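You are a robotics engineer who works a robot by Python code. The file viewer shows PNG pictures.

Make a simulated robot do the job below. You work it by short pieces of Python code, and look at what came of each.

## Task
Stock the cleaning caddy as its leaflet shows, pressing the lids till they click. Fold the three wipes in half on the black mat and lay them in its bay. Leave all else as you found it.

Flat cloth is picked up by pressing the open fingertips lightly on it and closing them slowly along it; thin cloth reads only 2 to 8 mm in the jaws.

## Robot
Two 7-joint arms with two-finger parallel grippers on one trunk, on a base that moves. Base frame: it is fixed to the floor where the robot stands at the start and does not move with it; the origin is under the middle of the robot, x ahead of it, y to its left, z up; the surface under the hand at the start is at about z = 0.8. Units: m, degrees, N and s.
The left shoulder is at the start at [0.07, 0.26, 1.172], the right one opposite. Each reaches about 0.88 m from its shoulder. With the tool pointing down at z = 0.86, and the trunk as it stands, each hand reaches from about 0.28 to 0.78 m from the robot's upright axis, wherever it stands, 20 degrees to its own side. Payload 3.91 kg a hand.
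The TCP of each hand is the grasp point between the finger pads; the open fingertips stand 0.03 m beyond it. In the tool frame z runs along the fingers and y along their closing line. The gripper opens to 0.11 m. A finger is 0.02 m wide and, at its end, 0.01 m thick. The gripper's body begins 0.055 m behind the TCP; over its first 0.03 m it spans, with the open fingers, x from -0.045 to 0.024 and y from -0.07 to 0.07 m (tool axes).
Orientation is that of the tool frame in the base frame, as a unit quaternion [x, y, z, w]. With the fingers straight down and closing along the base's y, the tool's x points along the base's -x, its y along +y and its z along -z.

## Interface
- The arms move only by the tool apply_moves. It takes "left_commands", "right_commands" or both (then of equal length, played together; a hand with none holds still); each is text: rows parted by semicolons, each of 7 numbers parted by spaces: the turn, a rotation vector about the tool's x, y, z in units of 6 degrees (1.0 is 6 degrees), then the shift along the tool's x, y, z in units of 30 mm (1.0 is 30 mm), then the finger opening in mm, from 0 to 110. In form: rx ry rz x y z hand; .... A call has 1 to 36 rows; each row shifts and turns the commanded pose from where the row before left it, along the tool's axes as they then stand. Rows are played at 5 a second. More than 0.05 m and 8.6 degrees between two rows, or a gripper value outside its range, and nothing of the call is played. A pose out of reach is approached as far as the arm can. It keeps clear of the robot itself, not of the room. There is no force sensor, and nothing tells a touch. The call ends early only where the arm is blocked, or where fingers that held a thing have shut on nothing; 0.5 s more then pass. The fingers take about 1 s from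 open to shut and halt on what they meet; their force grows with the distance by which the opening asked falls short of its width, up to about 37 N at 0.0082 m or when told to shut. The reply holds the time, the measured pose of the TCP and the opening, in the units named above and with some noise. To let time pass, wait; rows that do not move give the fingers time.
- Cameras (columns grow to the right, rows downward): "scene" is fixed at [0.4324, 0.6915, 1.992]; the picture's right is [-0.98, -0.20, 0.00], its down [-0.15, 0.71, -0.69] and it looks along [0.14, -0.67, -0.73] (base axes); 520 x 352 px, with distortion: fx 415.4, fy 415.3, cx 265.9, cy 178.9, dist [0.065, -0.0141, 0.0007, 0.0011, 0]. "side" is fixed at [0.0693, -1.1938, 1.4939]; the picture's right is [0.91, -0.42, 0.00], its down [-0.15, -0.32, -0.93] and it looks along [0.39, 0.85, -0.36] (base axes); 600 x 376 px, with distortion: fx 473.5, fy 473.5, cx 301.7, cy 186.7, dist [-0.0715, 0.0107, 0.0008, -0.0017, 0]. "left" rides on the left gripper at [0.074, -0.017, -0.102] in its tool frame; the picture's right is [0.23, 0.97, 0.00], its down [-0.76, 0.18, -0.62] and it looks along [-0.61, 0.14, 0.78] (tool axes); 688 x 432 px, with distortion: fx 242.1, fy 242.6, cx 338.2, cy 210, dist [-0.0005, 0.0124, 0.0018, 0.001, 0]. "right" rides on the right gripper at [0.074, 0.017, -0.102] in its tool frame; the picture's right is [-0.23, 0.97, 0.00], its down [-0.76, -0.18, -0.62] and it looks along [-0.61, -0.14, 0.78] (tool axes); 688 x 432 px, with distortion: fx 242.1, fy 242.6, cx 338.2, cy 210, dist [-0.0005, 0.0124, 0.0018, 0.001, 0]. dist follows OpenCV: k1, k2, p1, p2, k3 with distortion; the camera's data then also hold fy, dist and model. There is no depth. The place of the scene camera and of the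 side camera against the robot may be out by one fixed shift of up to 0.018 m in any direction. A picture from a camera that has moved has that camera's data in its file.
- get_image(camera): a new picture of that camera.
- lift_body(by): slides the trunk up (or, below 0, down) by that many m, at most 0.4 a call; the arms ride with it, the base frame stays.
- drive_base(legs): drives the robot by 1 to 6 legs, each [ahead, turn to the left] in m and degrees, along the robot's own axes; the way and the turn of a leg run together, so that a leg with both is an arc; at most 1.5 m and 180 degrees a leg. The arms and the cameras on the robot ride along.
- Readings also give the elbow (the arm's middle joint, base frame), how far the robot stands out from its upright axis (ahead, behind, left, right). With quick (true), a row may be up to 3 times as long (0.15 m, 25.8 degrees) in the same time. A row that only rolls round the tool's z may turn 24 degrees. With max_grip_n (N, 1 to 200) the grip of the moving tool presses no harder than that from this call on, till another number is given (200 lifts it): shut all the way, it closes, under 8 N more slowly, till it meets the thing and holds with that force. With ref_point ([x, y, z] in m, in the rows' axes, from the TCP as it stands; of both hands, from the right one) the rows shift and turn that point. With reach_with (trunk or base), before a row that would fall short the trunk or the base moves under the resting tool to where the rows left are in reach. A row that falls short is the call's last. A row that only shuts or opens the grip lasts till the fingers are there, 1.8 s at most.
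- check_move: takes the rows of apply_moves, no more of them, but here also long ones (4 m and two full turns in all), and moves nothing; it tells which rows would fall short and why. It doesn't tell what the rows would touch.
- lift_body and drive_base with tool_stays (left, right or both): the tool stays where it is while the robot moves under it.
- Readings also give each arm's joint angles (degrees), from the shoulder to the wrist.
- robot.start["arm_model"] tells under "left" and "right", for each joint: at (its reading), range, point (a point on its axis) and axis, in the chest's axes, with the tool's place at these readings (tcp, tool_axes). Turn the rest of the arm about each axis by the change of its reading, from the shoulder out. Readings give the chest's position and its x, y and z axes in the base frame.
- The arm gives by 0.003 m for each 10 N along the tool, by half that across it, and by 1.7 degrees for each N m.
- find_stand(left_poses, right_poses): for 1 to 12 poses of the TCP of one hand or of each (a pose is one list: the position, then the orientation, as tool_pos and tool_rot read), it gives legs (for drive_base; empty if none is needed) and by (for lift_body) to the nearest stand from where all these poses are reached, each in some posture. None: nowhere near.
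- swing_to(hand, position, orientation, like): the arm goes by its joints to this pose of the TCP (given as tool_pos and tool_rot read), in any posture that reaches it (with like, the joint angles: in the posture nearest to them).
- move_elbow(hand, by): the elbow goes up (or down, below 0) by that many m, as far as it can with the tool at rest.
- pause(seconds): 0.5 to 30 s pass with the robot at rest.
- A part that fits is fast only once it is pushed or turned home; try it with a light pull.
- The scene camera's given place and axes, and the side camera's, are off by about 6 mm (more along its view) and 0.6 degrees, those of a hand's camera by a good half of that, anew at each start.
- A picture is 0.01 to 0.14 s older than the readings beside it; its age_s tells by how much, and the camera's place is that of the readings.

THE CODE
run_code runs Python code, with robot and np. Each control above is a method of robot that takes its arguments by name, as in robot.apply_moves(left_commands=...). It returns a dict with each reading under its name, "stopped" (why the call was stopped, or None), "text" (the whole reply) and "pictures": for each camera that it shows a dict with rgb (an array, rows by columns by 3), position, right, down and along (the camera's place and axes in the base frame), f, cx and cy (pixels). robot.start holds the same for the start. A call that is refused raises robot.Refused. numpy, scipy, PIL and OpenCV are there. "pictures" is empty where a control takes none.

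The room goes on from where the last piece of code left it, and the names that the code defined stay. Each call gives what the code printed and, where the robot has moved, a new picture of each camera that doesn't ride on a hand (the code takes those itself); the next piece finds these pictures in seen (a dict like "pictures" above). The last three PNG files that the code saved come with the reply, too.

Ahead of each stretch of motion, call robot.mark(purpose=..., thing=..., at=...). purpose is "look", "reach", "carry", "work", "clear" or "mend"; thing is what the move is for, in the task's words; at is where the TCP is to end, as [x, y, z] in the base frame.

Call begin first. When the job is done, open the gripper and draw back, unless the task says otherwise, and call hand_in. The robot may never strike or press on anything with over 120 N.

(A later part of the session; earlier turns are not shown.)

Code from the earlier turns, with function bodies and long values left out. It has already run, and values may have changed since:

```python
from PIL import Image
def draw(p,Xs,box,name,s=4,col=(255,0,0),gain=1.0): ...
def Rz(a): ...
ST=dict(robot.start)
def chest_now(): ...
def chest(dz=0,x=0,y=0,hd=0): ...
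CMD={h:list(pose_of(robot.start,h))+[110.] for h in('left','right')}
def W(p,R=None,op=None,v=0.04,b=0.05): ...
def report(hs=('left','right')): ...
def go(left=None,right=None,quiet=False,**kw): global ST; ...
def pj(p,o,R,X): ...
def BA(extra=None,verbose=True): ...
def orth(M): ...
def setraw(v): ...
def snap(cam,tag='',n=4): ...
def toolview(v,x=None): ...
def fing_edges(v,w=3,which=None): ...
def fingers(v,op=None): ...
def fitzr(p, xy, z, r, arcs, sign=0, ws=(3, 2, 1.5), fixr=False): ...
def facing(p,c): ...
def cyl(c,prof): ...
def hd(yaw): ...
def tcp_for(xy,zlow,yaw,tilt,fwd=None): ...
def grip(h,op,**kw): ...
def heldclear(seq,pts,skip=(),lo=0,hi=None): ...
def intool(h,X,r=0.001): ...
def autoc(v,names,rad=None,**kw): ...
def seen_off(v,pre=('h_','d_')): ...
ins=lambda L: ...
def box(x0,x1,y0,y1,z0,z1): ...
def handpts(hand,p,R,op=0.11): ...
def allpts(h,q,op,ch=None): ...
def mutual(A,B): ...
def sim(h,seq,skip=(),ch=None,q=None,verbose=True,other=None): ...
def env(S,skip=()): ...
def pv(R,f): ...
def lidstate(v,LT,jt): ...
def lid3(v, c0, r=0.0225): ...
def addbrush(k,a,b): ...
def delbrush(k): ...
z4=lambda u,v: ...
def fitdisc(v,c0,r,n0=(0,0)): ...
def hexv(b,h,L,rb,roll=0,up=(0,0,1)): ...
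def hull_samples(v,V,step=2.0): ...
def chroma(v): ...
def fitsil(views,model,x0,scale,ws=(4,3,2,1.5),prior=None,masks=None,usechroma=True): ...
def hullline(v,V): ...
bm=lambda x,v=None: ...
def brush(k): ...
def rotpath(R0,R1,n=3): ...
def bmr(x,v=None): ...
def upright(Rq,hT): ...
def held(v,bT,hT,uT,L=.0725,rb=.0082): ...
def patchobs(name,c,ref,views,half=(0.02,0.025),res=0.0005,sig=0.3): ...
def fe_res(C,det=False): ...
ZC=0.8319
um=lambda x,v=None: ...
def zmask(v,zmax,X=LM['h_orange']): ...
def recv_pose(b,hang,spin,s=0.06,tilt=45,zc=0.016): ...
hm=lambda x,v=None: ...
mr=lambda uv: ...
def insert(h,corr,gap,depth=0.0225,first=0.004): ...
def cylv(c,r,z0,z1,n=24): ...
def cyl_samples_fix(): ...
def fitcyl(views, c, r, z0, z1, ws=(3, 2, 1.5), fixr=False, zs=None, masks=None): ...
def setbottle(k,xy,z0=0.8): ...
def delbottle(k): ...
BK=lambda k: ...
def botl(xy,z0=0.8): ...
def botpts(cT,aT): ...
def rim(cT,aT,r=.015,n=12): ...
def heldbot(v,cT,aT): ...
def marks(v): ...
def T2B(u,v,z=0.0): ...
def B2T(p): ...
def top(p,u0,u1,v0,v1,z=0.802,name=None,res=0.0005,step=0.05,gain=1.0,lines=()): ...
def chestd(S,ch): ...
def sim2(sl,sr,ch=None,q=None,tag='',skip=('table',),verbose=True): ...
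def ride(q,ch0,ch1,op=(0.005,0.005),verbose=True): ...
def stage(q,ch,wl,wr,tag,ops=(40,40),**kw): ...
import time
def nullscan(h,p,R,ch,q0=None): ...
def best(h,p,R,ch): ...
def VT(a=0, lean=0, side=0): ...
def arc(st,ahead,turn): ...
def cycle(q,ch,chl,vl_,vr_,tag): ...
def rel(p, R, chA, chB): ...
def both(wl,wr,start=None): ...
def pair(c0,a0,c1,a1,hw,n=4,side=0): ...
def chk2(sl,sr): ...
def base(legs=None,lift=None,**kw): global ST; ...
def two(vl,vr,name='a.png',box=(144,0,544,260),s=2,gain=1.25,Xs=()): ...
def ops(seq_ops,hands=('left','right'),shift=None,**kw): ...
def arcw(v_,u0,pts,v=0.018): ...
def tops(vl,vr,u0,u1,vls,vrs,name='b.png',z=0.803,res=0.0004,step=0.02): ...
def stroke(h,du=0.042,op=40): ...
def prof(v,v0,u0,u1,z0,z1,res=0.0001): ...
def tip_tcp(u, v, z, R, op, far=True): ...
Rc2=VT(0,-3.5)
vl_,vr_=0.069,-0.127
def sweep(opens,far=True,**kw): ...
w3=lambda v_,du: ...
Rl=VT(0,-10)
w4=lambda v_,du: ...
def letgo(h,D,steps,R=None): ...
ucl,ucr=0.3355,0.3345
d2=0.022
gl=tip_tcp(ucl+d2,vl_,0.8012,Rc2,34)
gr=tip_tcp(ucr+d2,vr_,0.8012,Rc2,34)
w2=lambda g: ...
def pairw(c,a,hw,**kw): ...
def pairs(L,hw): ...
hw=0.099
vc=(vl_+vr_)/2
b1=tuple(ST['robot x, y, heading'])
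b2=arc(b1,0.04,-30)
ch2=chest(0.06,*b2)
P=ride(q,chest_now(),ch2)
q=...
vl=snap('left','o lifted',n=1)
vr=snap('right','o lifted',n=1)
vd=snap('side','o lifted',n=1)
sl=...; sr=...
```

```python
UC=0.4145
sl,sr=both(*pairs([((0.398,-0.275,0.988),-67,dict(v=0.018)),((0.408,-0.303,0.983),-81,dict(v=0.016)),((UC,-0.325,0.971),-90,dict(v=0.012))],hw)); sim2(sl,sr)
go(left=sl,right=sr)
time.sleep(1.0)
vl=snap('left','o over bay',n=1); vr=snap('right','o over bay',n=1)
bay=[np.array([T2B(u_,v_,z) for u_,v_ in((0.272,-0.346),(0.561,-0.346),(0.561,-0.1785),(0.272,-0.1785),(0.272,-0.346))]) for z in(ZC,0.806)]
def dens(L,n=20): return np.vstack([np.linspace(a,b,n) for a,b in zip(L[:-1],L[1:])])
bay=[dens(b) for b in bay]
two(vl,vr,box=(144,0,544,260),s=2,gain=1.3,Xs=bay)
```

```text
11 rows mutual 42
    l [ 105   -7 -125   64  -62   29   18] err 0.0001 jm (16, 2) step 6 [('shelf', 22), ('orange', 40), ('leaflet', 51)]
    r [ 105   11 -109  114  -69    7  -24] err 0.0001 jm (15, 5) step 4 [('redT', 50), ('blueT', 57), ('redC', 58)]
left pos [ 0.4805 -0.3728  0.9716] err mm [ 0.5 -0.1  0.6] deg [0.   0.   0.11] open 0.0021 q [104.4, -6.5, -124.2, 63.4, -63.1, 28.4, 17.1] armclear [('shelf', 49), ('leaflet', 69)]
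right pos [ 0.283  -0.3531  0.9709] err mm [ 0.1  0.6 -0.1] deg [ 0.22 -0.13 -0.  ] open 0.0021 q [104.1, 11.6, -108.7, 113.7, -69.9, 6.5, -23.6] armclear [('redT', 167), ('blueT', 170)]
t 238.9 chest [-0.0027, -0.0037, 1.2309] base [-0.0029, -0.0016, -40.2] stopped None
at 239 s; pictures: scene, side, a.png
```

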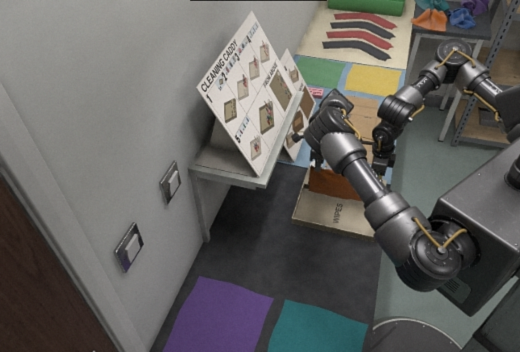

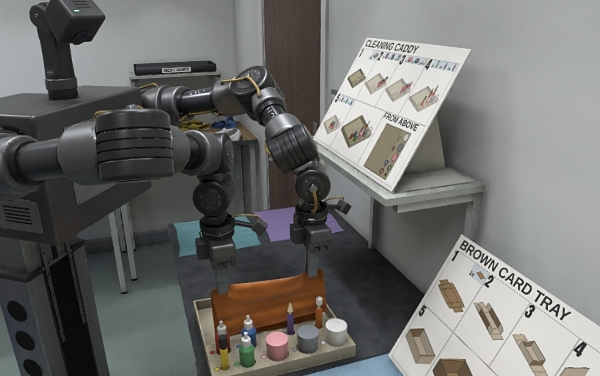

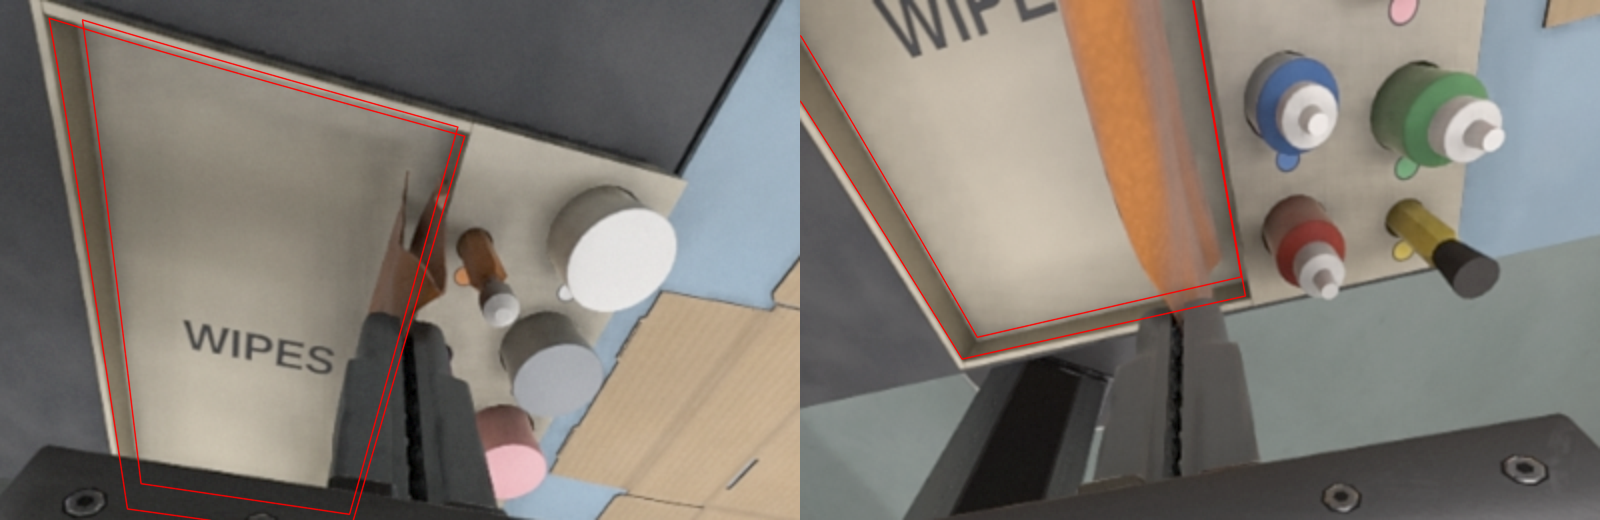

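```python
sl,sr=both(*pairs([((UC,-0.3245,0.953),-90,dict(v=0.012,b=0.008)),((UC,-0.27,0.892),-90,dict(v=0.02,b=0.02)),((UC,-0.217,0.8415),-90,dict(v=0.018))],hw)); sim2(sl,sr)
go(left=sl,right=sr)
vl=snap('left','o in bay',n=2); vr=snap('right','o in bay',n=2); two(vl,vr,box=(144,0,644,260),s=1.6,gain=1.3)
vs=snap('scene','o in bay',n=2)
Image.fromarray(np.hstack([top(v,0.25,0.58,-0.37,-0.16,z=0.808,res=0.0004,gain=1.2,step=0.02) for v in(vl,vr,vs)])).save('b.png')
```

```text
11 rows mutual 42
    l [  94    8 -126   84  -55    7   22] err 0.0001 jm (16, 2) step 3 [('baywall', 24), ('orange', 29), ('shelf', 29)]
    r [  88   -5 -115  105  -66   -8  -16] err 0.0002 jm (14, 5) step 2 [('baywall', 24), ('redT', 42), ('redC', 44)]
left pos [ 0.49   -0.2653  0.8418] err mm [-0.3 -0.1  0.3] deg [-0.11  0.12  0.23] open 0.0021 q [93.9, 8.2, -126.6, 84.5, -54.3, 7.1, 22.1] armclear [('shelf', 30), ('leaflet', 46)]
right pos [ 0.2932 -0.2456  0.8413] err mm [-0.   0.6 -0.2] deg [ 0.11 -0.12 -0.  ] open 0.0021 q [87.9, -5.1, -115.2, 104.7, -66.1, -8.2, -16.1] armclear [('baywall', 111), ('redT', 132)]
t 242.1 chest [-0.0027, -0.0038, 1.2318] base [-0.0029, -0.0016, -40.2] stopped None
at 242 s; pictures: scene, side, a.png, b.png
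```

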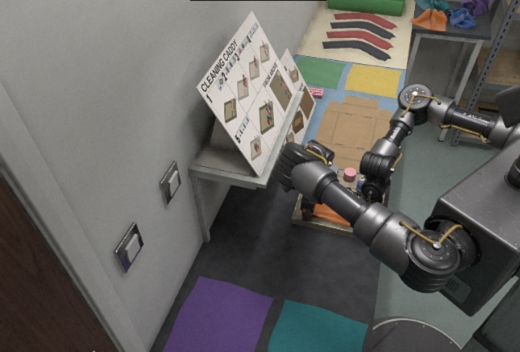

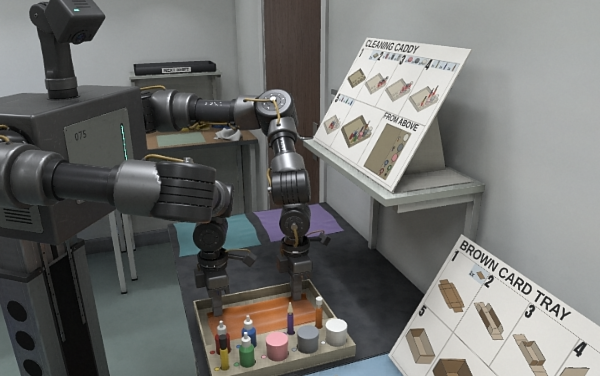

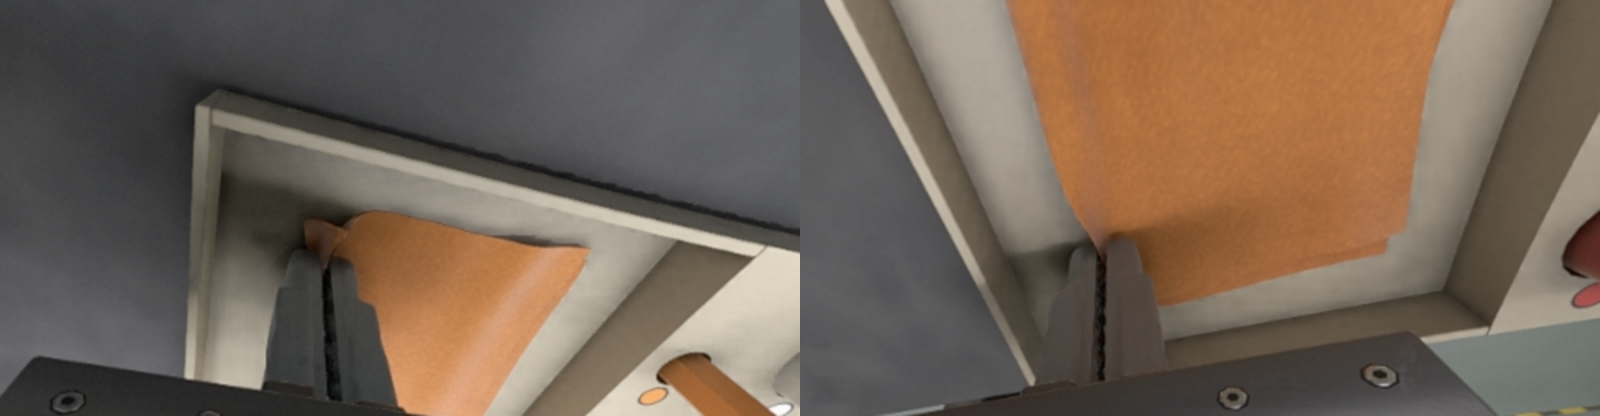

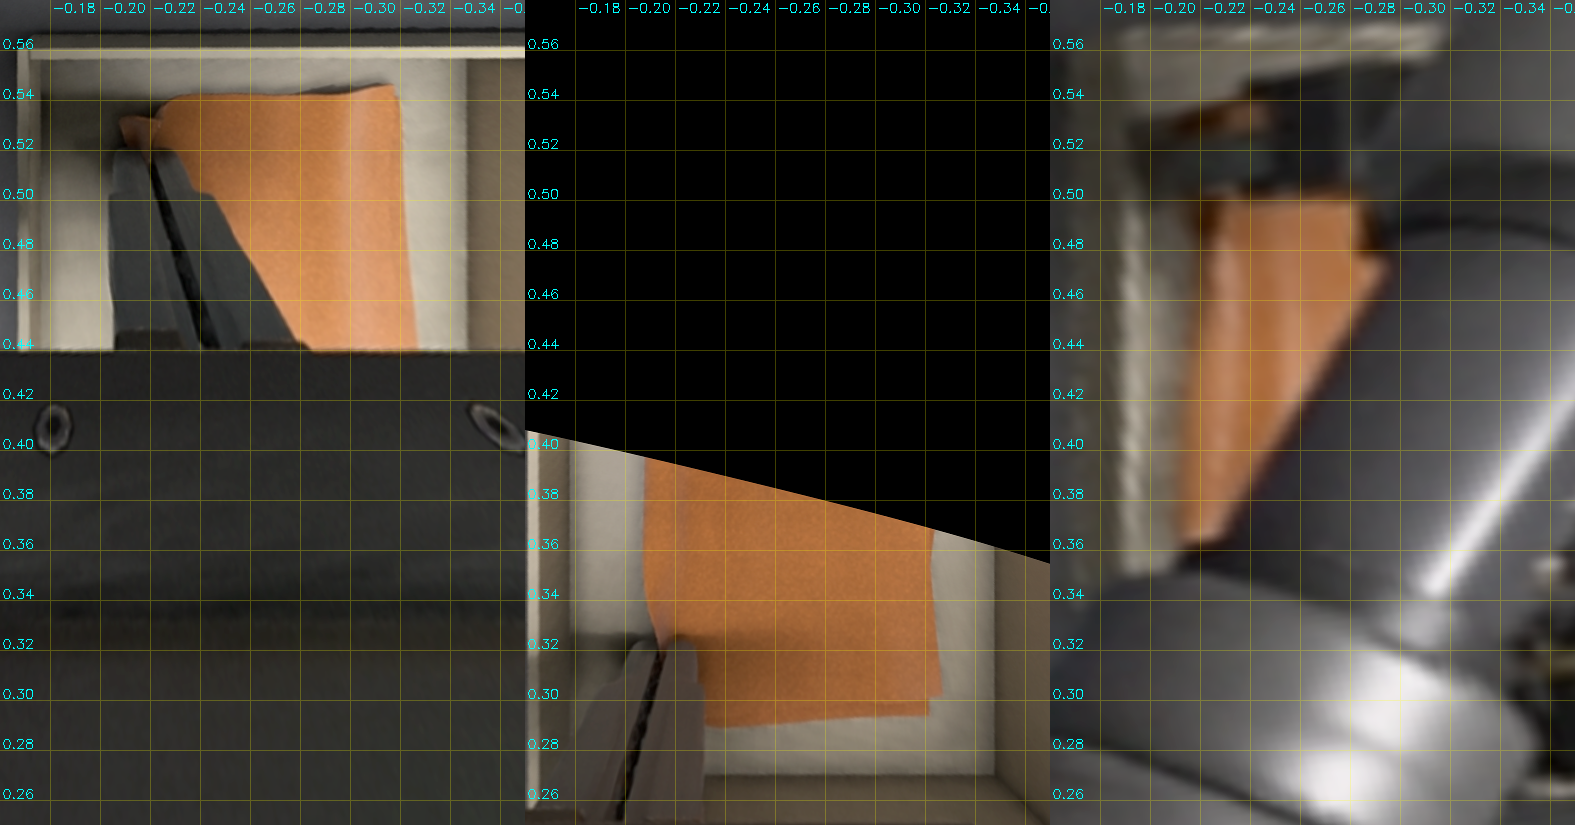

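```python
def bayrel(h,vend):
    st_=((0.001,0,7),(0.005,0,11),(0.010,0.001,14),(0.012,0.006,14),(0.011,0.018,14),(0.008,0.034,18))
    return letgo(h,T2B(0,1),st_)
def plan_next(hdg,ahead,hov,tag=''):
    b_=tuple(ST['robot x, y, heading']); ch0=chest_now(); bn=arc(b_,ahead,hdg-b_[2]); chn=chest(0.06,*bn)
    S={}
    for h,(u_,v_) in zip(('left','right'),hov):
        s_=bayrel(h,0); ph,Rh=rel(T2B(u_,v_,0.895),VT(),ch0,chn); p=s_[-1][0]
        S[h]=(s_,[W(p+(ph-p)*0.15+[0,0,0.016],op=28,v=0.03,b=0.03),W(ph,Rh,44,v=0.035)])
    a,b=both(S['left'][1],S['right'][1],start={h:S[h][0][-1] for h in S})
    sl,sr=S['left'][0]+a,S['right'][0]+b
    q=sim2(sl,sr,tag='leave'); ride(q,ch0,chn,op=(.044,.044)); return sl,sr,q,bn,chn
def cyc(q,ch,bn,uc,vc,utop,uend,rot,lift_c,leg):
    hw=0.1
    q=stage(q,ch,*pairs([((uc,vc,0.83),0,{}),((utop,vc,0.955),0,{}),((uend,vc,0.836),0,{}),((uend+0.01,vc,0.83),0,{})],hw),'fold')
    q=stage(q,ch,*pairs([((uend+0.045,vc,0.925),0,{}),((lift_c[0],lift_c[1],0.99),rot,{})],hw),'lift',ops=(3,3))
    b2=arc(bn,*leg); ch2=chest(0.06,*b2); P=ride(q,ch,ch2); print(np.round(b2,3),[B2T(P[h][0]).round(3) for h in P])
    c=B2T((P['left'][0]+P['right'][0])/2); a=rot+leg[1]
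    return stage(q,ch2,*pairs([(((c[0]+UC)/2-0.003,(c[1]-0.325)/2,0.987),(a-90)/2,{}),((UC,-0.325,0.974),-90,{}),((UC,-0.217,0.845),-90,{})],hw),'lay',ops=(3,3))
for hdg in (12,18,24):
    print('=====',hdg); sl,sr,q,bn,chn=plan_next(hdg,0,((0.388,0.344),(0.388,0.144)))
    cyc(q,chn,bn,0.388,0.244,0.445,0.335,-10,(0.39,0.21),(0,-41-hdg))
```

```text
===== 12
leave 14 rows mutual 33
    l [ 100   27 -122  110  -61   -1   63] err 0.0002 jm (20, 3) step 8 [('baywall', 9), ('shelf', 29), ('leaflet', 45)]
    r [  97   -7 -114  101  -64    2  -56] err 0.0002 jm (15, 5) step 8 [('baywall', 9), ('red', 96), ('blue', 96)]
ride [('l:shelf', 21), ('r:baywall', 33), ('l:leaflet', 41), ('l:rails', 50)]
fold 10 rows mutual 46
    l [  92   29 -125  113  -57  -11   63] err 0.0002 jm (21, 5) step 5 [('chest', 264), ('shelf', 340), ('wall', 349)]
    r [  89  -11 -119  100  -62   -6  -52] err 0.0001 jm (12, 2) step 4 [('shelf', 77), ('leaflet', 95), ('rails', 111)]
lift 7 rows mutual 45
    l [ 110   23 -117  112  -66   11   60] err 0.0001 jm (18, 5) step 5 [('chest', 271), ('shelf', 321), ('rails', 337)]
    r [ 107   -1 -105  115  -69    9  -37] err 0.0001 jm (13, 2) step 6 [('shelf', 82), ('leaflet', 101), ('rails', 113)]
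ride [('l:shelf', 30), ('l:rails', 47), ('l:leaflet', 62), ('r:baywall', 128)]
[ -0.003  -0.002 -41.   ] [array([ 0.492, -0.143,  0.99 ]), array([ 0.314, -0.233,  0.99 ])]
lay 11 rows mutual 42
    l [  95    9 -127   85  -54    7   23] err 0.0001 jm (18, 5) step 10 [('shelf', 21), ('baywall', 24), ('orange', 44)]
    r [  88   -6 -115  104  -66   -7  -17] err 0.0001 jm (14, 5) step 4 [('baywall', 24), ('redT', 57), ('redC', 59)]
===== 18
leave 13 rows mutual 36
    l [  99   19 -120  104  -62    2   59] err 0.0001 jm (20, 3) step 8 [('baywall', 9), ('shelf', 29), ('leaflet', 45)]
    r [  97    0 -114  108  -65   -1  -51] err 0.0002 jm (15, 5) step 9 [('baywall', 9), ('caddy', 64), ('blue', 69)]
ride [('l:shelf', 28), ('r:baywall', 33), ('l:baywall', 33), ('l:leaflet', 48)]
fold 10 rows mutual 46
    l [  91   21 -123  107  -58   -8   60] err 0.0001 jm (20, 5) step 6 [('chest', 274), ('shelf', 340), ('rails', 351)]
    r [  88   -5 -119  106  -63   -9  -47] err 0.0002 jm (17, 2) step 4 [('shelf', 54), ('leaflet', 71), ('rails', 87)]
lift 7 rows mutual 45
    l [ 109   15 -115  105  -66   13   55] err 0.0001 jm (18, 5) step 5 [('chest', 281), ('shelf', 321), ('rails', 337)]
    r [ 107    5 -106  121  -69    7  -31] err 0.0001 jm (15, 5) step 6 [('shelf', 59), ('leaflet', 78), ('rails', 91)]
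ride [('l:shelf', 31), ('l:rails', 50), ('l:leaflet', 60), ('r:redT', 107)]
[ -0.003  -0.002 -41.   ] [array([ 0.474, -0.193,  0.99 ]), array([ 0.288, -0.265,  0.99 ])]
lay 10 rows mutual 41
    l [  95    9 -127   85  -54    7   23] err 0.0001 jm (18, 5) step 11 [('shelf', 23), ('baywall', 24), ('orange', 42)]
    r [  89   -6 -115  104  -66   -7  -17] err 0.0001 jm (14, 5) step 4 [('baywall', 24), ('redT', 57), ('redC', 58)]
===== 24
leave 12 rows mutual 39
    l [  98   11 -119   97  -62    5   55] err 0.0002 jm (20, 3) step 8 [('baywall', 9), ('shelf', 29), ('leaflet', 45)]
    r [  96    6 -115  114  -65   -4  -45] err 0.0002 jm (15, 5) step 10 [('baywall', 9), ('red', 35), ('redC', 37)]
ride [('l:shelf', 28), ('r:baywall', 33), ('l:baywall', 33), ('r:red', 35)]
fold 10 rows mutual 46
    l [  91   14 -122  101  -58   -5   56] err 0.0001 jm (20, 5) step 6 [('chest', 277), ('shelf', 340), ('rails', 352)]
    r [  88    1 -119  112  -64  -12  -42] err 0.0002 jm (18, 5) step 4 [('shelf', 34), ('leaflet', 50), ('rails', 67)]
lift 7 rows mutual 45
    l [ 108    7 -114   98  -66   15   50] err 0.0001 jm (18, 5) step 4 [('chest', 266), ('shelf', 321), ('rails', 337)]
    r [ 108   11 -107  128  -69    6  -25] err 0.0001 jm (15, 5) step 6 [('shelf', 39), ('leaflet', 60), ('rails', 71)]
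ride [('l:shelf', 33), ('l:rails', 49), ('l:leaflet', 65), ('r:redT', 91)]
[ -0.003  -0.002 -41.   ] [array([ 0.452, -0.242,  0.99 ]), array([ 0.259, -0.294,  0.99 ])]
lay 9 rows mutual 38
    l [  94    9 -127   85  -54    7   22] err 0.0001 jm (18, 5) step 12 [('baywall', 24), ('shelf', 26), ('orange', 41)]
    r [  89   -6 -116  104  -65   -7  -17] err 0.0001 jm (15, 5) step 7 [('baywall', 24), ('redT', 56), ('redC', 57)]
at 242 s; pictures: none, as the robot has not moved
```

```python
sl,sr,q,bn,chn=plan_next(16,0,((0.388,0.344),(0.388,0.144))); chk2(sl,sr)
robot.mark(purpose='clear',thing='folded orange wipe',at=sl[-1][0].tolist())
go(left=sl,right=sr)
vl=snap('left','o left in bay',n=2); vr=snap('right','o left in bay',n=2); vs=snap('scene','o left in bay',n=2)
Image.fromarray(np.hstack([top(v,0.25,0.58,-0.37,-0.16,z=0.808,res=0.0004,gain=1.2,step=0.02) for v in(vl,vr,vs)])).save('b.png')
```

```text
leave 13 rows mutual 35
    l [  99   22 -121  106  -61    1   61] err 0.0001 jm (20, 3) step 8 [('baywall', 9), ('shelf', 29), ('leaflet', 45)]
    r [  97   -2 -114  105  -65    0  -52] err 0.0002 jm (15, 5) step 9 [('baywall', 9), ('caddy', 74), ('blue', 79)]
ride [('l:shelf', 25), ('r:baywall', 33), ('l:baywall', 34), ('l:leaflet', 45)]
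every row is in reach
left pos [ 0.4876 -0.1827  0.8951] err mm [0.2 0.4 0. ] deg [-0.23 -0.05 -0.14] open 0.0441 q [99.2, 21.9, -120.9, 106.3, -61.2, 0.7, 60.7] armclear [('shelf', 41), ('leaflet', 61)]
right pos [ 0.312  -0.2778  0.8952] err mm [0.6 0.4 0.1] deg [-0.01  0.    0.22] open 0.0441 q [96.9, -2.4, -114.6, 105.4, -64.3, 0.2, -52.3] armclear [('blueT', 138), ('redT', 141)]
t 245.2 chest [-0.0025, -0.0036, 1.2313] base [-0.0029, -0.0016, -40.2] stopped None
at 245 s; pictures: scene, side, b.png
```

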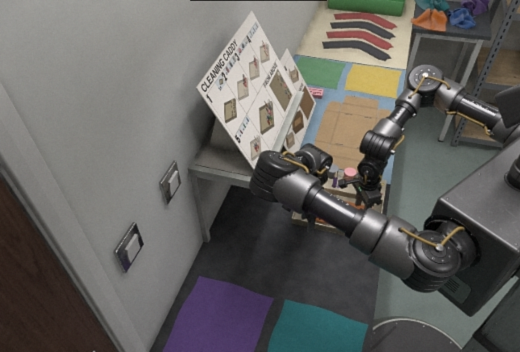

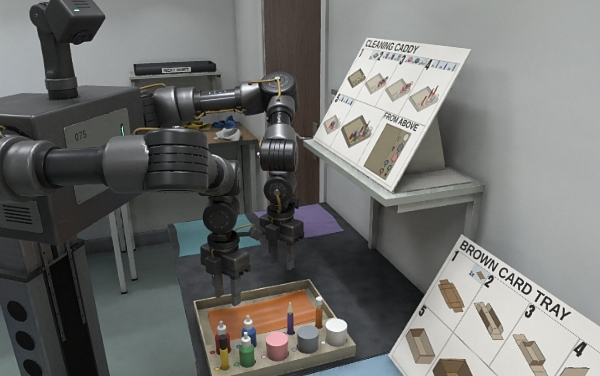

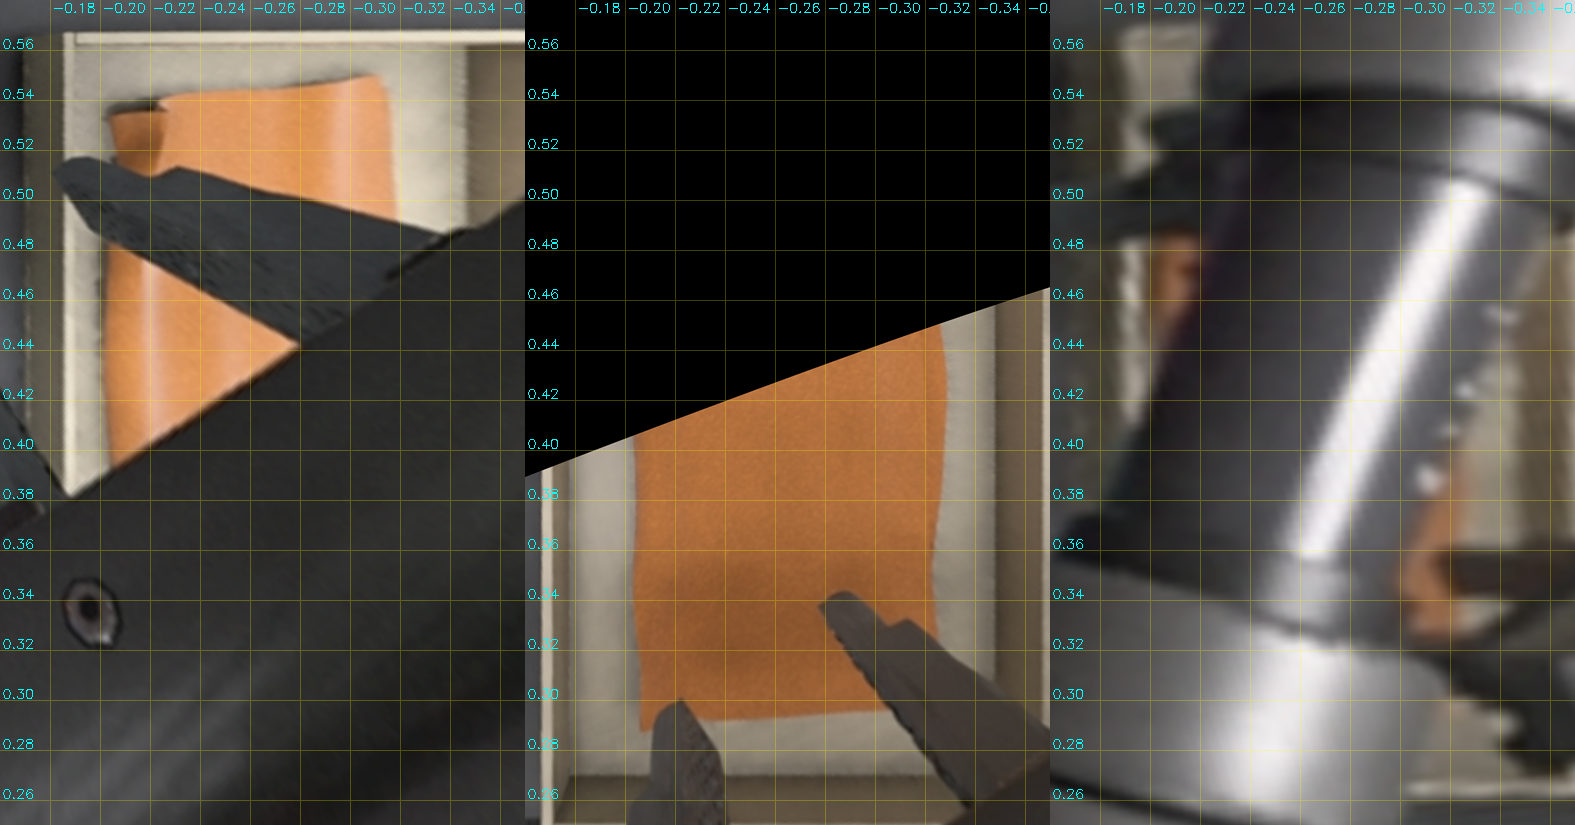

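```python
robot.mark(purpose='reach',thing='teal wipe',at=T2B(0.388,0.344,0.83).tolist())
base([[0,56.2]]); report()
vl=snap('left','t hover',n=2); vr=snap('right','t hover',n=2); vs=snap('scene','t hover',n=4); vd=snap('side','t hover',n=4)
tops(vl,vr,0.22,0.58,(0.2,0.42),(0.08,0.28),z=0.8015)
Image.fromarray(np.hstack([draw(vs,[],(280,150,410,260),None,6,gain=1.1),draw(vd,[],(185,270,365,376),None,5,gain=1.1)[:660] if False else np.pad(draw(vd,[],(185,270,365,376),None,5,gain=1.1),((0,130),(0,0),(0,0)))])).save('a.png')
```

```text
base [-0.0037, -0.0021, 16.0] chest [-0.0026, -0.0029, 1.2313] stopped None t 248.5 [array([0.3865, 0.3447, 0.8946]), array([0.3874, 0.1449, 0.8945])]
left pos [0.4178 0.3061 0.8946] err mm [0. 0. 0.] deg [0. 0. 0.] open 0.0441 q [99.1, 21.8, -120.9, 106.2, -61.4, 0.7, 61.0] armclear [('table', 191), ('shelf', 366)]
right pos [0.3995 0.1071 0.8945] err mm [0. 0. 0.] deg [0. 0. 0.] open 0.0441 q [96.8, -2.4, -114.6, 105.5, -64.3, 0.1, -52.2] armclear [('shelf', 75), ('leaflet', 91)]
t 248.5 chest [-0.0026, -0.0029, 1.2313] base [-0.0037, -0.0021, 16.0] stopped None
at 248 s; pictures: scene, side, b.png, a.png
```

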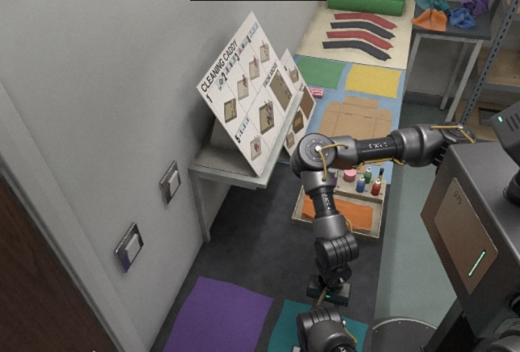

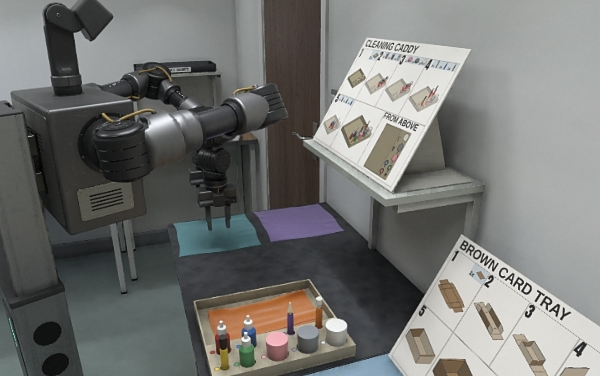

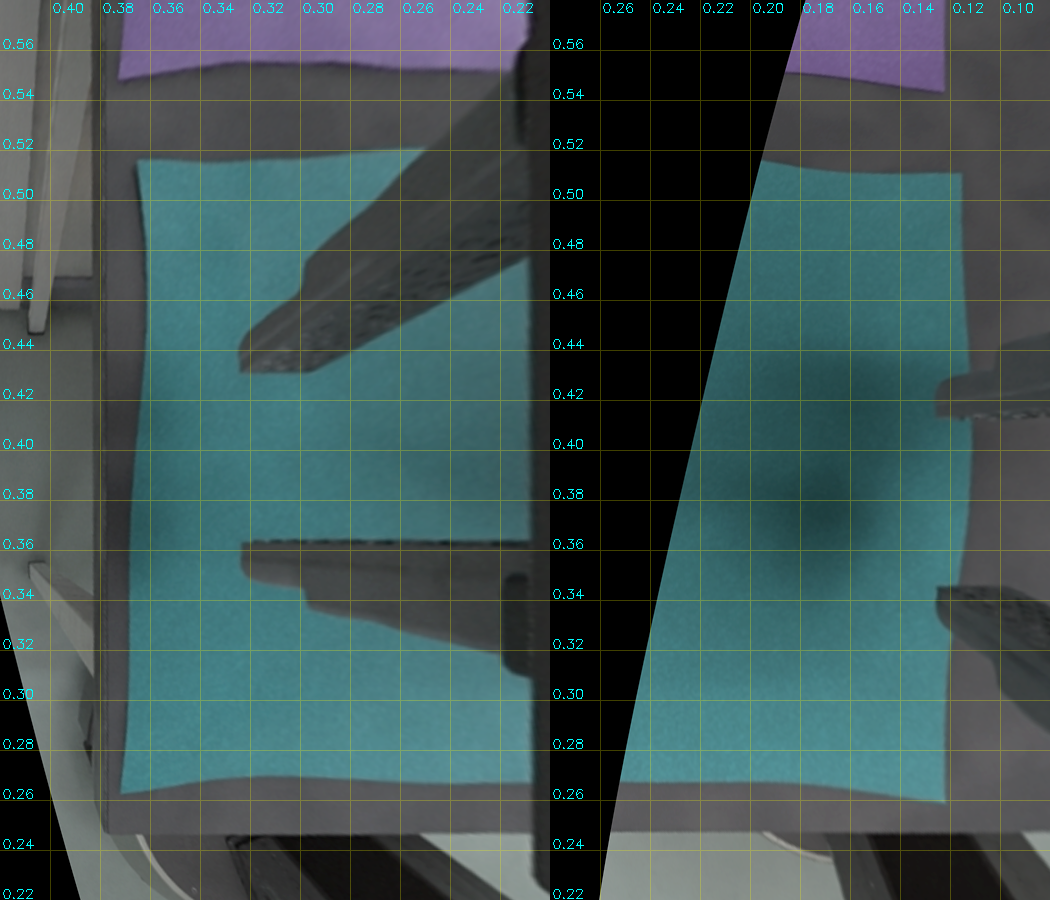

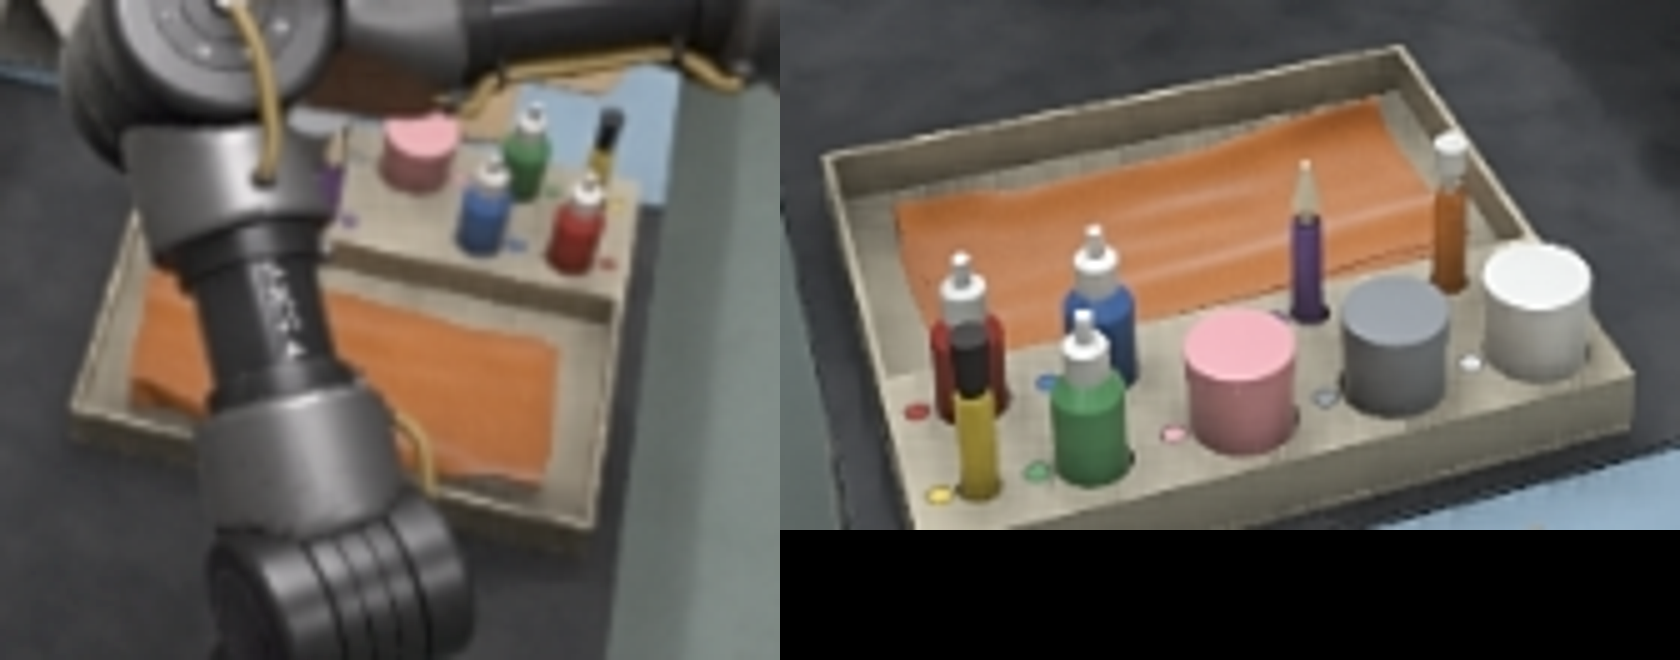

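```python
vl_,vr_=0.341,0.139; hw=0.101; vc=0.24
wd=lambda u_,v_:[W(T2B(u_,v_,0.8375),VT(),44,v=0.02,b=0.002),W(T2B(u_,v_,0.8296),v=0.004)]
sl,sr=both(wd(0.3905,vl_),wd(0.3875,vr_))
go(left=sl,right=sr)
def close_slow(opens=(40,36,32,28,24,20,16,12,6,0,0)):
    # the tiny sink keeps the rows at the usual pace
    S={h:[(CMD[h][0]+[0,0,-0.00002*(i+1)],CMD[h][1],o) for i,o in enumerate(opens)] for h in CMD}
    return go(**S)
close_slow()
vl=snap('left','t pinch',n=2); vr=snap('right','t pinch',n=2); two(vl,vr,box=(244,60,444,220),s=4,gain=1.4)
tops(vl,vr,0.22,0.56,(0.22,0.42),(0.08,0.28),z=0.8015)
```

```text
left pos [0.4214 0.3017 0.8314] err mm [ 0.  -0.3  1.8] deg [ 0.15 -0.17  0.07] open 0.0441 q [91.3, 19.6, -122.7, 99.5, -58.0, -4.0, 56.7] armclear [('table', 128), ('shelf', 368)]
right pos [0.3991 0.1009 0.8313] err mm [ 0.1 -0.3  1.7] deg [-0.08 -0.08 -0.09] open 0.0441 q [89.3, -3.0, -119.2, 100.5, -61.4, -5.7, -56.0] armclear [('shelf', 55), ('leaflet', 74)]
t 250.0 chest [-0.0032, -0.0037, 1.2316] base [-0.0037, -0.0021, 16.0] stopped None
left pos [0.422  0.3009 0.8315] err mm [ 0.6 -1.1  2.1] deg [-0.01 -0.16  0.23] open 0.0021 q [91.3, 19.7, -122.4, 99.3, -58.1, -3.8, 56.6] armclear [('table', 129), ('shelf', 367)]
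right pos [0.3989 0.1013 0.8315] err mm [-0.1  0.1  2.1] deg [ 0.32 -0.02  0.07] open 0.0024 q [89.3, -2.7, -119.1, 100.7, -61.2, -6.0, -56.2] armclear [('shelf', 54), ('leaflet', 73)]
t 254.6 chest [-0.0031, -0.004, 1.2313] base [-0.0037, -0.0021, 16.0] stopped None
at 255 s; pictures: scene, side, a.png, b.png
```

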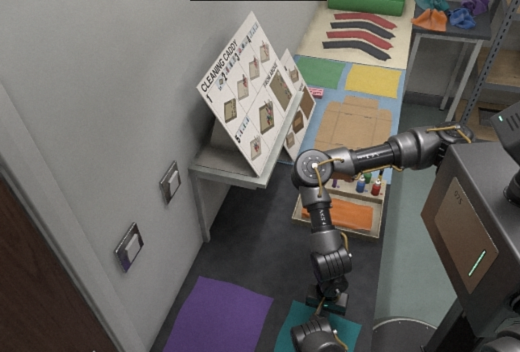

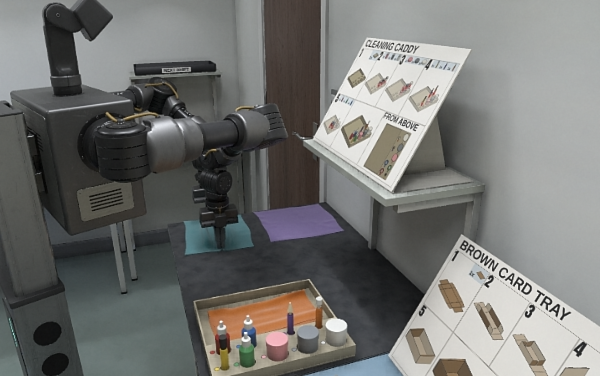

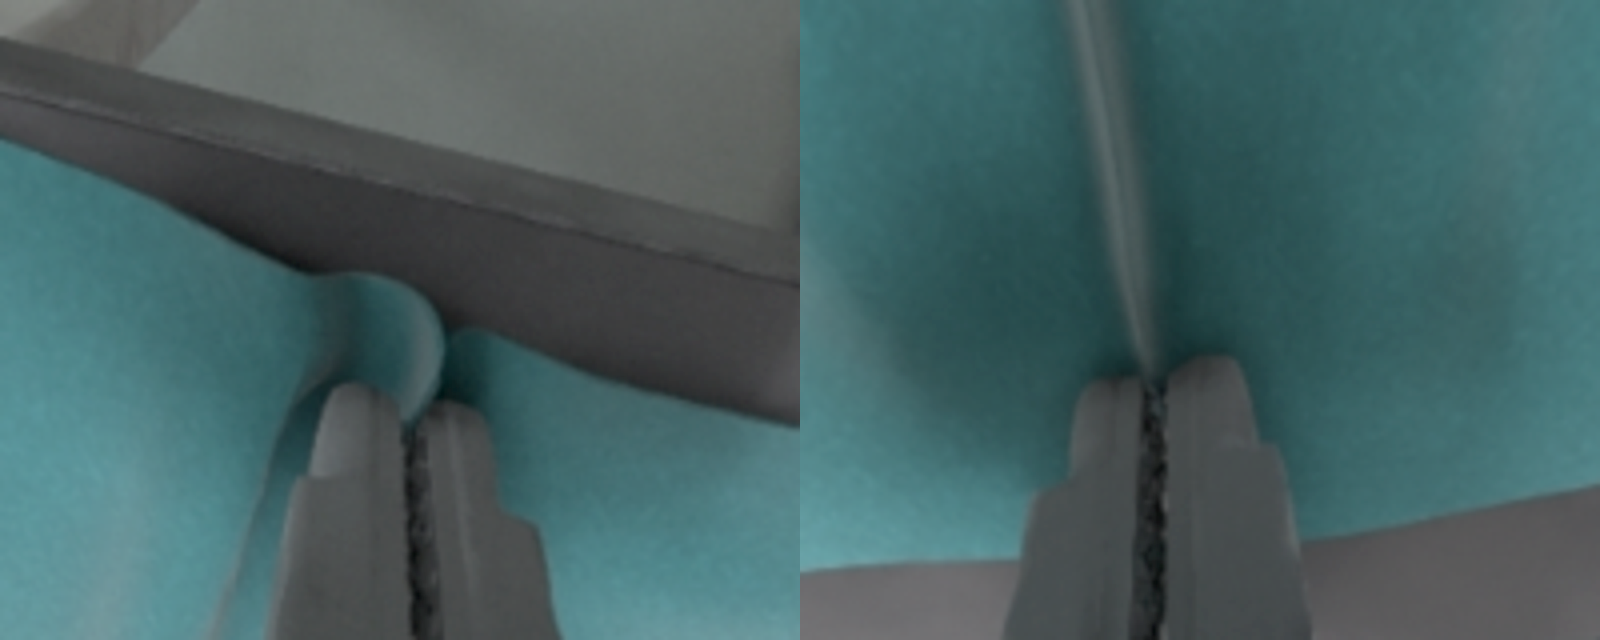

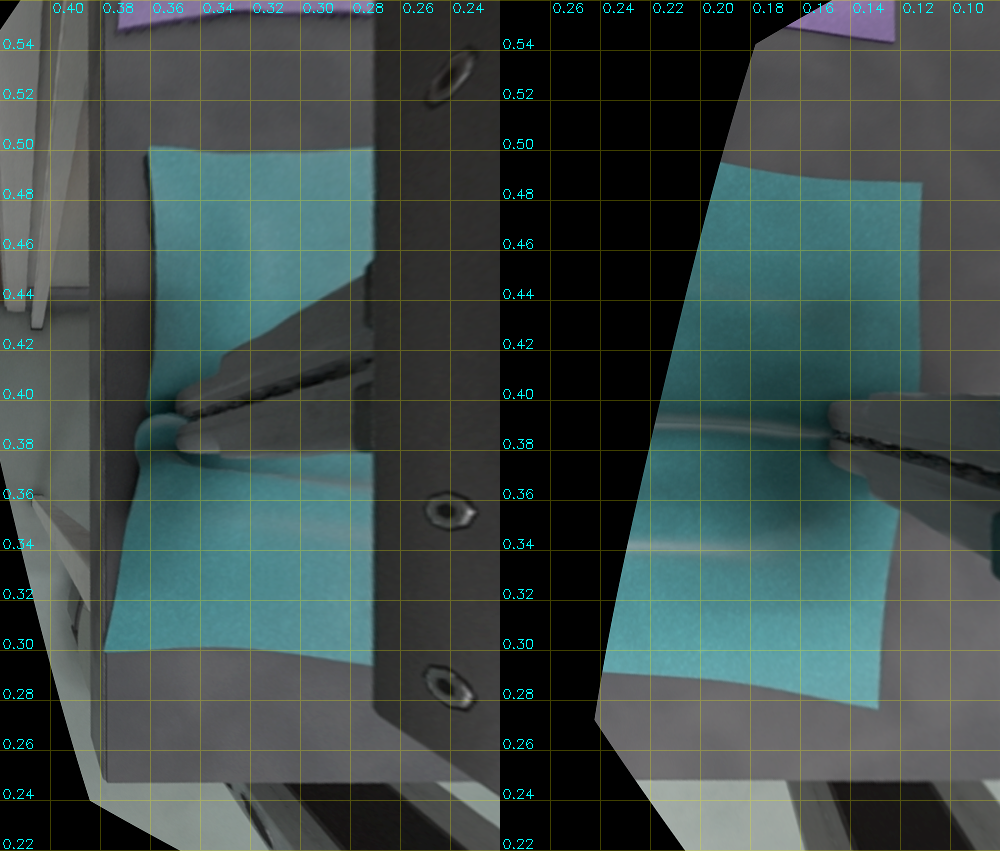

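```python
robot.mark(purpose='work',thing='teal wipe (fold in half on the mat)',at=T2B(0.345,vl_,0.8365).tolist())
sl,sr=both(*pairs([((0.398,vc,0.87),0,dict(v=0.02,b=0.02)),((0.425,vc,0.92),0,dict(v=0.02,b=0.02)),((0.452,vc,0.953),0,dict(v=0.014))],hw)); sim2(sl,sr)
go(left=sl,right=sr)
vl=snap('left','t hang',n=1); vr=snap('right','t hang',n=1); two(vl,vr,box=(244,40,444,220),s=4,gain=1.4)
vd=snap('side','t hang',n=1); draw(vd,[],(180,170,300,270),'b.png',7,gain=1.3);
```

```text
9 rows mutual 48
    l [ 104   16 -118   93  -66   12   54] err 0.0002 jm (18, 5) step 2 [('chest', 292), ('shelf', 328), ('wall', 333)]
    r [ 103    3 -113  101  -66    9  -62] err 0.0001 jm (18, 5) step 2 [('shelf', 55), ('leaflet', 74), ('rails', 88)]
left pos [0.4825 0.2954 0.953 ] err mm [-0.1 -0.7  0. ] deg [-0.16  0.01  0.07] open 0.0021 q [104.0, 16.3, -118.0, 93.0, -65.3, 12.3, 54.4] armclear [('table', 250), ('shelf', 329)]
right pos [0.4636 0.0948 0.9531] err mm [ 0.4 -0.2  0.1] deg [ 0.33  0.15 -0.01] open 0.0021 q [103.4, 3.7, -112.6, 101.0, -65.8, 9.1, -61.6] armclear [('shelf', 98), ('leaflet', 101)]
t 256.8 chest [-0.0022, -0.0034, 1.231] base [-0.0037, -0.0021, 16.0] stopped None
at 257 s; pictures: scene, side, a.png, b.png
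```

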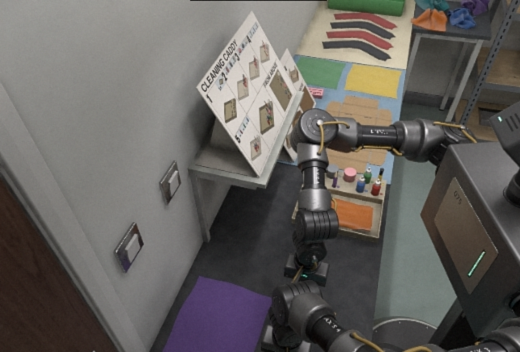

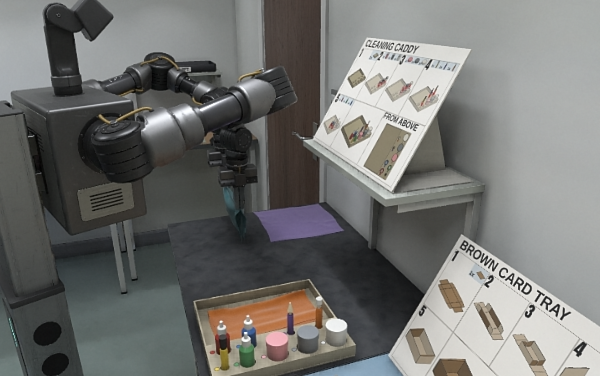

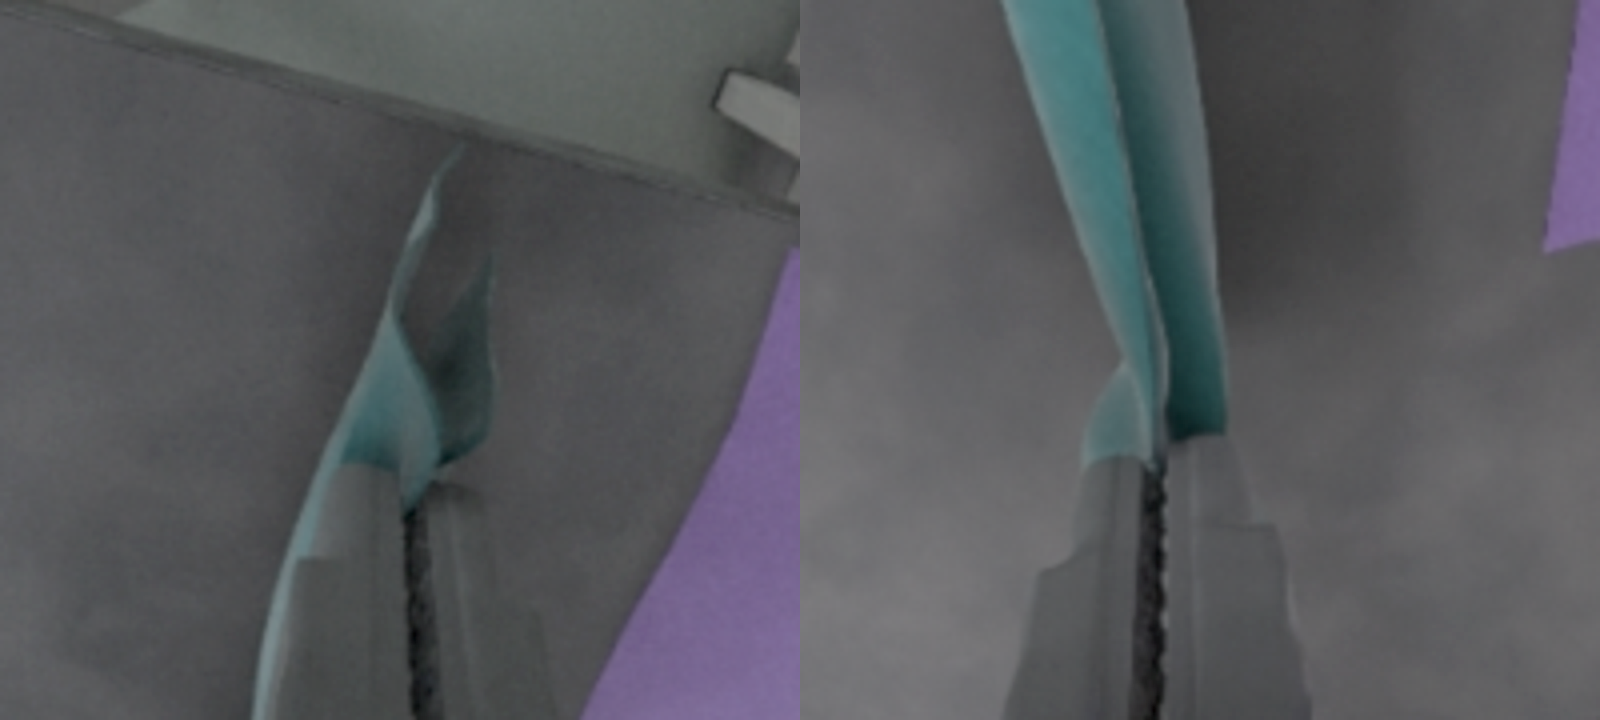

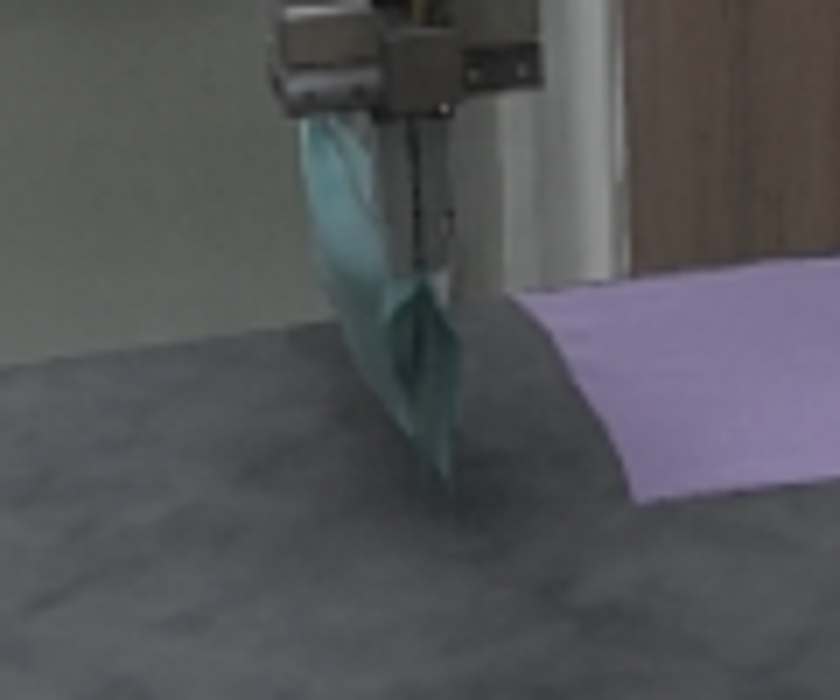

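```python
def pairsR(L,hw):
    wl=[];wr=[]
    for c,R,kw in L: wl.append(W(T2B(c[0],c[1]+hw,c[2]),R,**kw)); wr.append(W(T2B(c[0],c[1]-hw,c[2]),R,**kw))
    return wl,wr
sl,sr=both(*pairsR([((0.445,vc,0.938),VT(),dict(v=0.012,b=0.01)),((0.392,vc,0.882),VT(0,-5),dict(v=0.02,b=0.02)),((0.343,vc,0.8365),Rl,dict(v=0.018))],hw)); sim2(sl,sr)
go(left=sl,right=sr)
vl=snap('left','t laid',n=2); vr=snap('right','t laid',n=2); two(vl,vr)
tops(vl,vr,0.28,0.52,(0.22,0.42),(0.08,0.28))
```

```text
10 rows mutual 48
    l [  91   27 -124  117  -55  -23   63] err 0.0001 jm (19, 5) step 4 [('chest', 252), ('shelf', 330), ('wall', 337)]
    r [  90  -13 -121  108  -68  -15  -38] err 0.0001 jm (10, 2) step 3 [('shelf', 74), ('leaflet', 91), ('rails', 107)]
left pos [0.3727 0.3051 0.8358] err mm [-1.4 -1.5 -0.7] deg [0.15 0.08 0.06] open 0.0021 q [90.9, 26.8, -124.0, 117.0, -54.6, -22.6, 62.9] armclear [('table', 130), ('shelf', 413)]
right pos [0.3537 0.1058 0.8378] err mm [-1.   0.3  1.3] deg [ 0.29 -0.09  0.24] open 0.0024 q [90.5, -12.6, -121.0, 108.6, -67.8, -15.4, -38.1] armclear [('shelf', 90), ('leaflet', 110)]
t 261.5 chest [-0.0034, -0.0036, 1.2325] base [-0.0037, -0.0021, 16.0] stopped None
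at 262 s; pictures: scene, side, a.png, b.png
```

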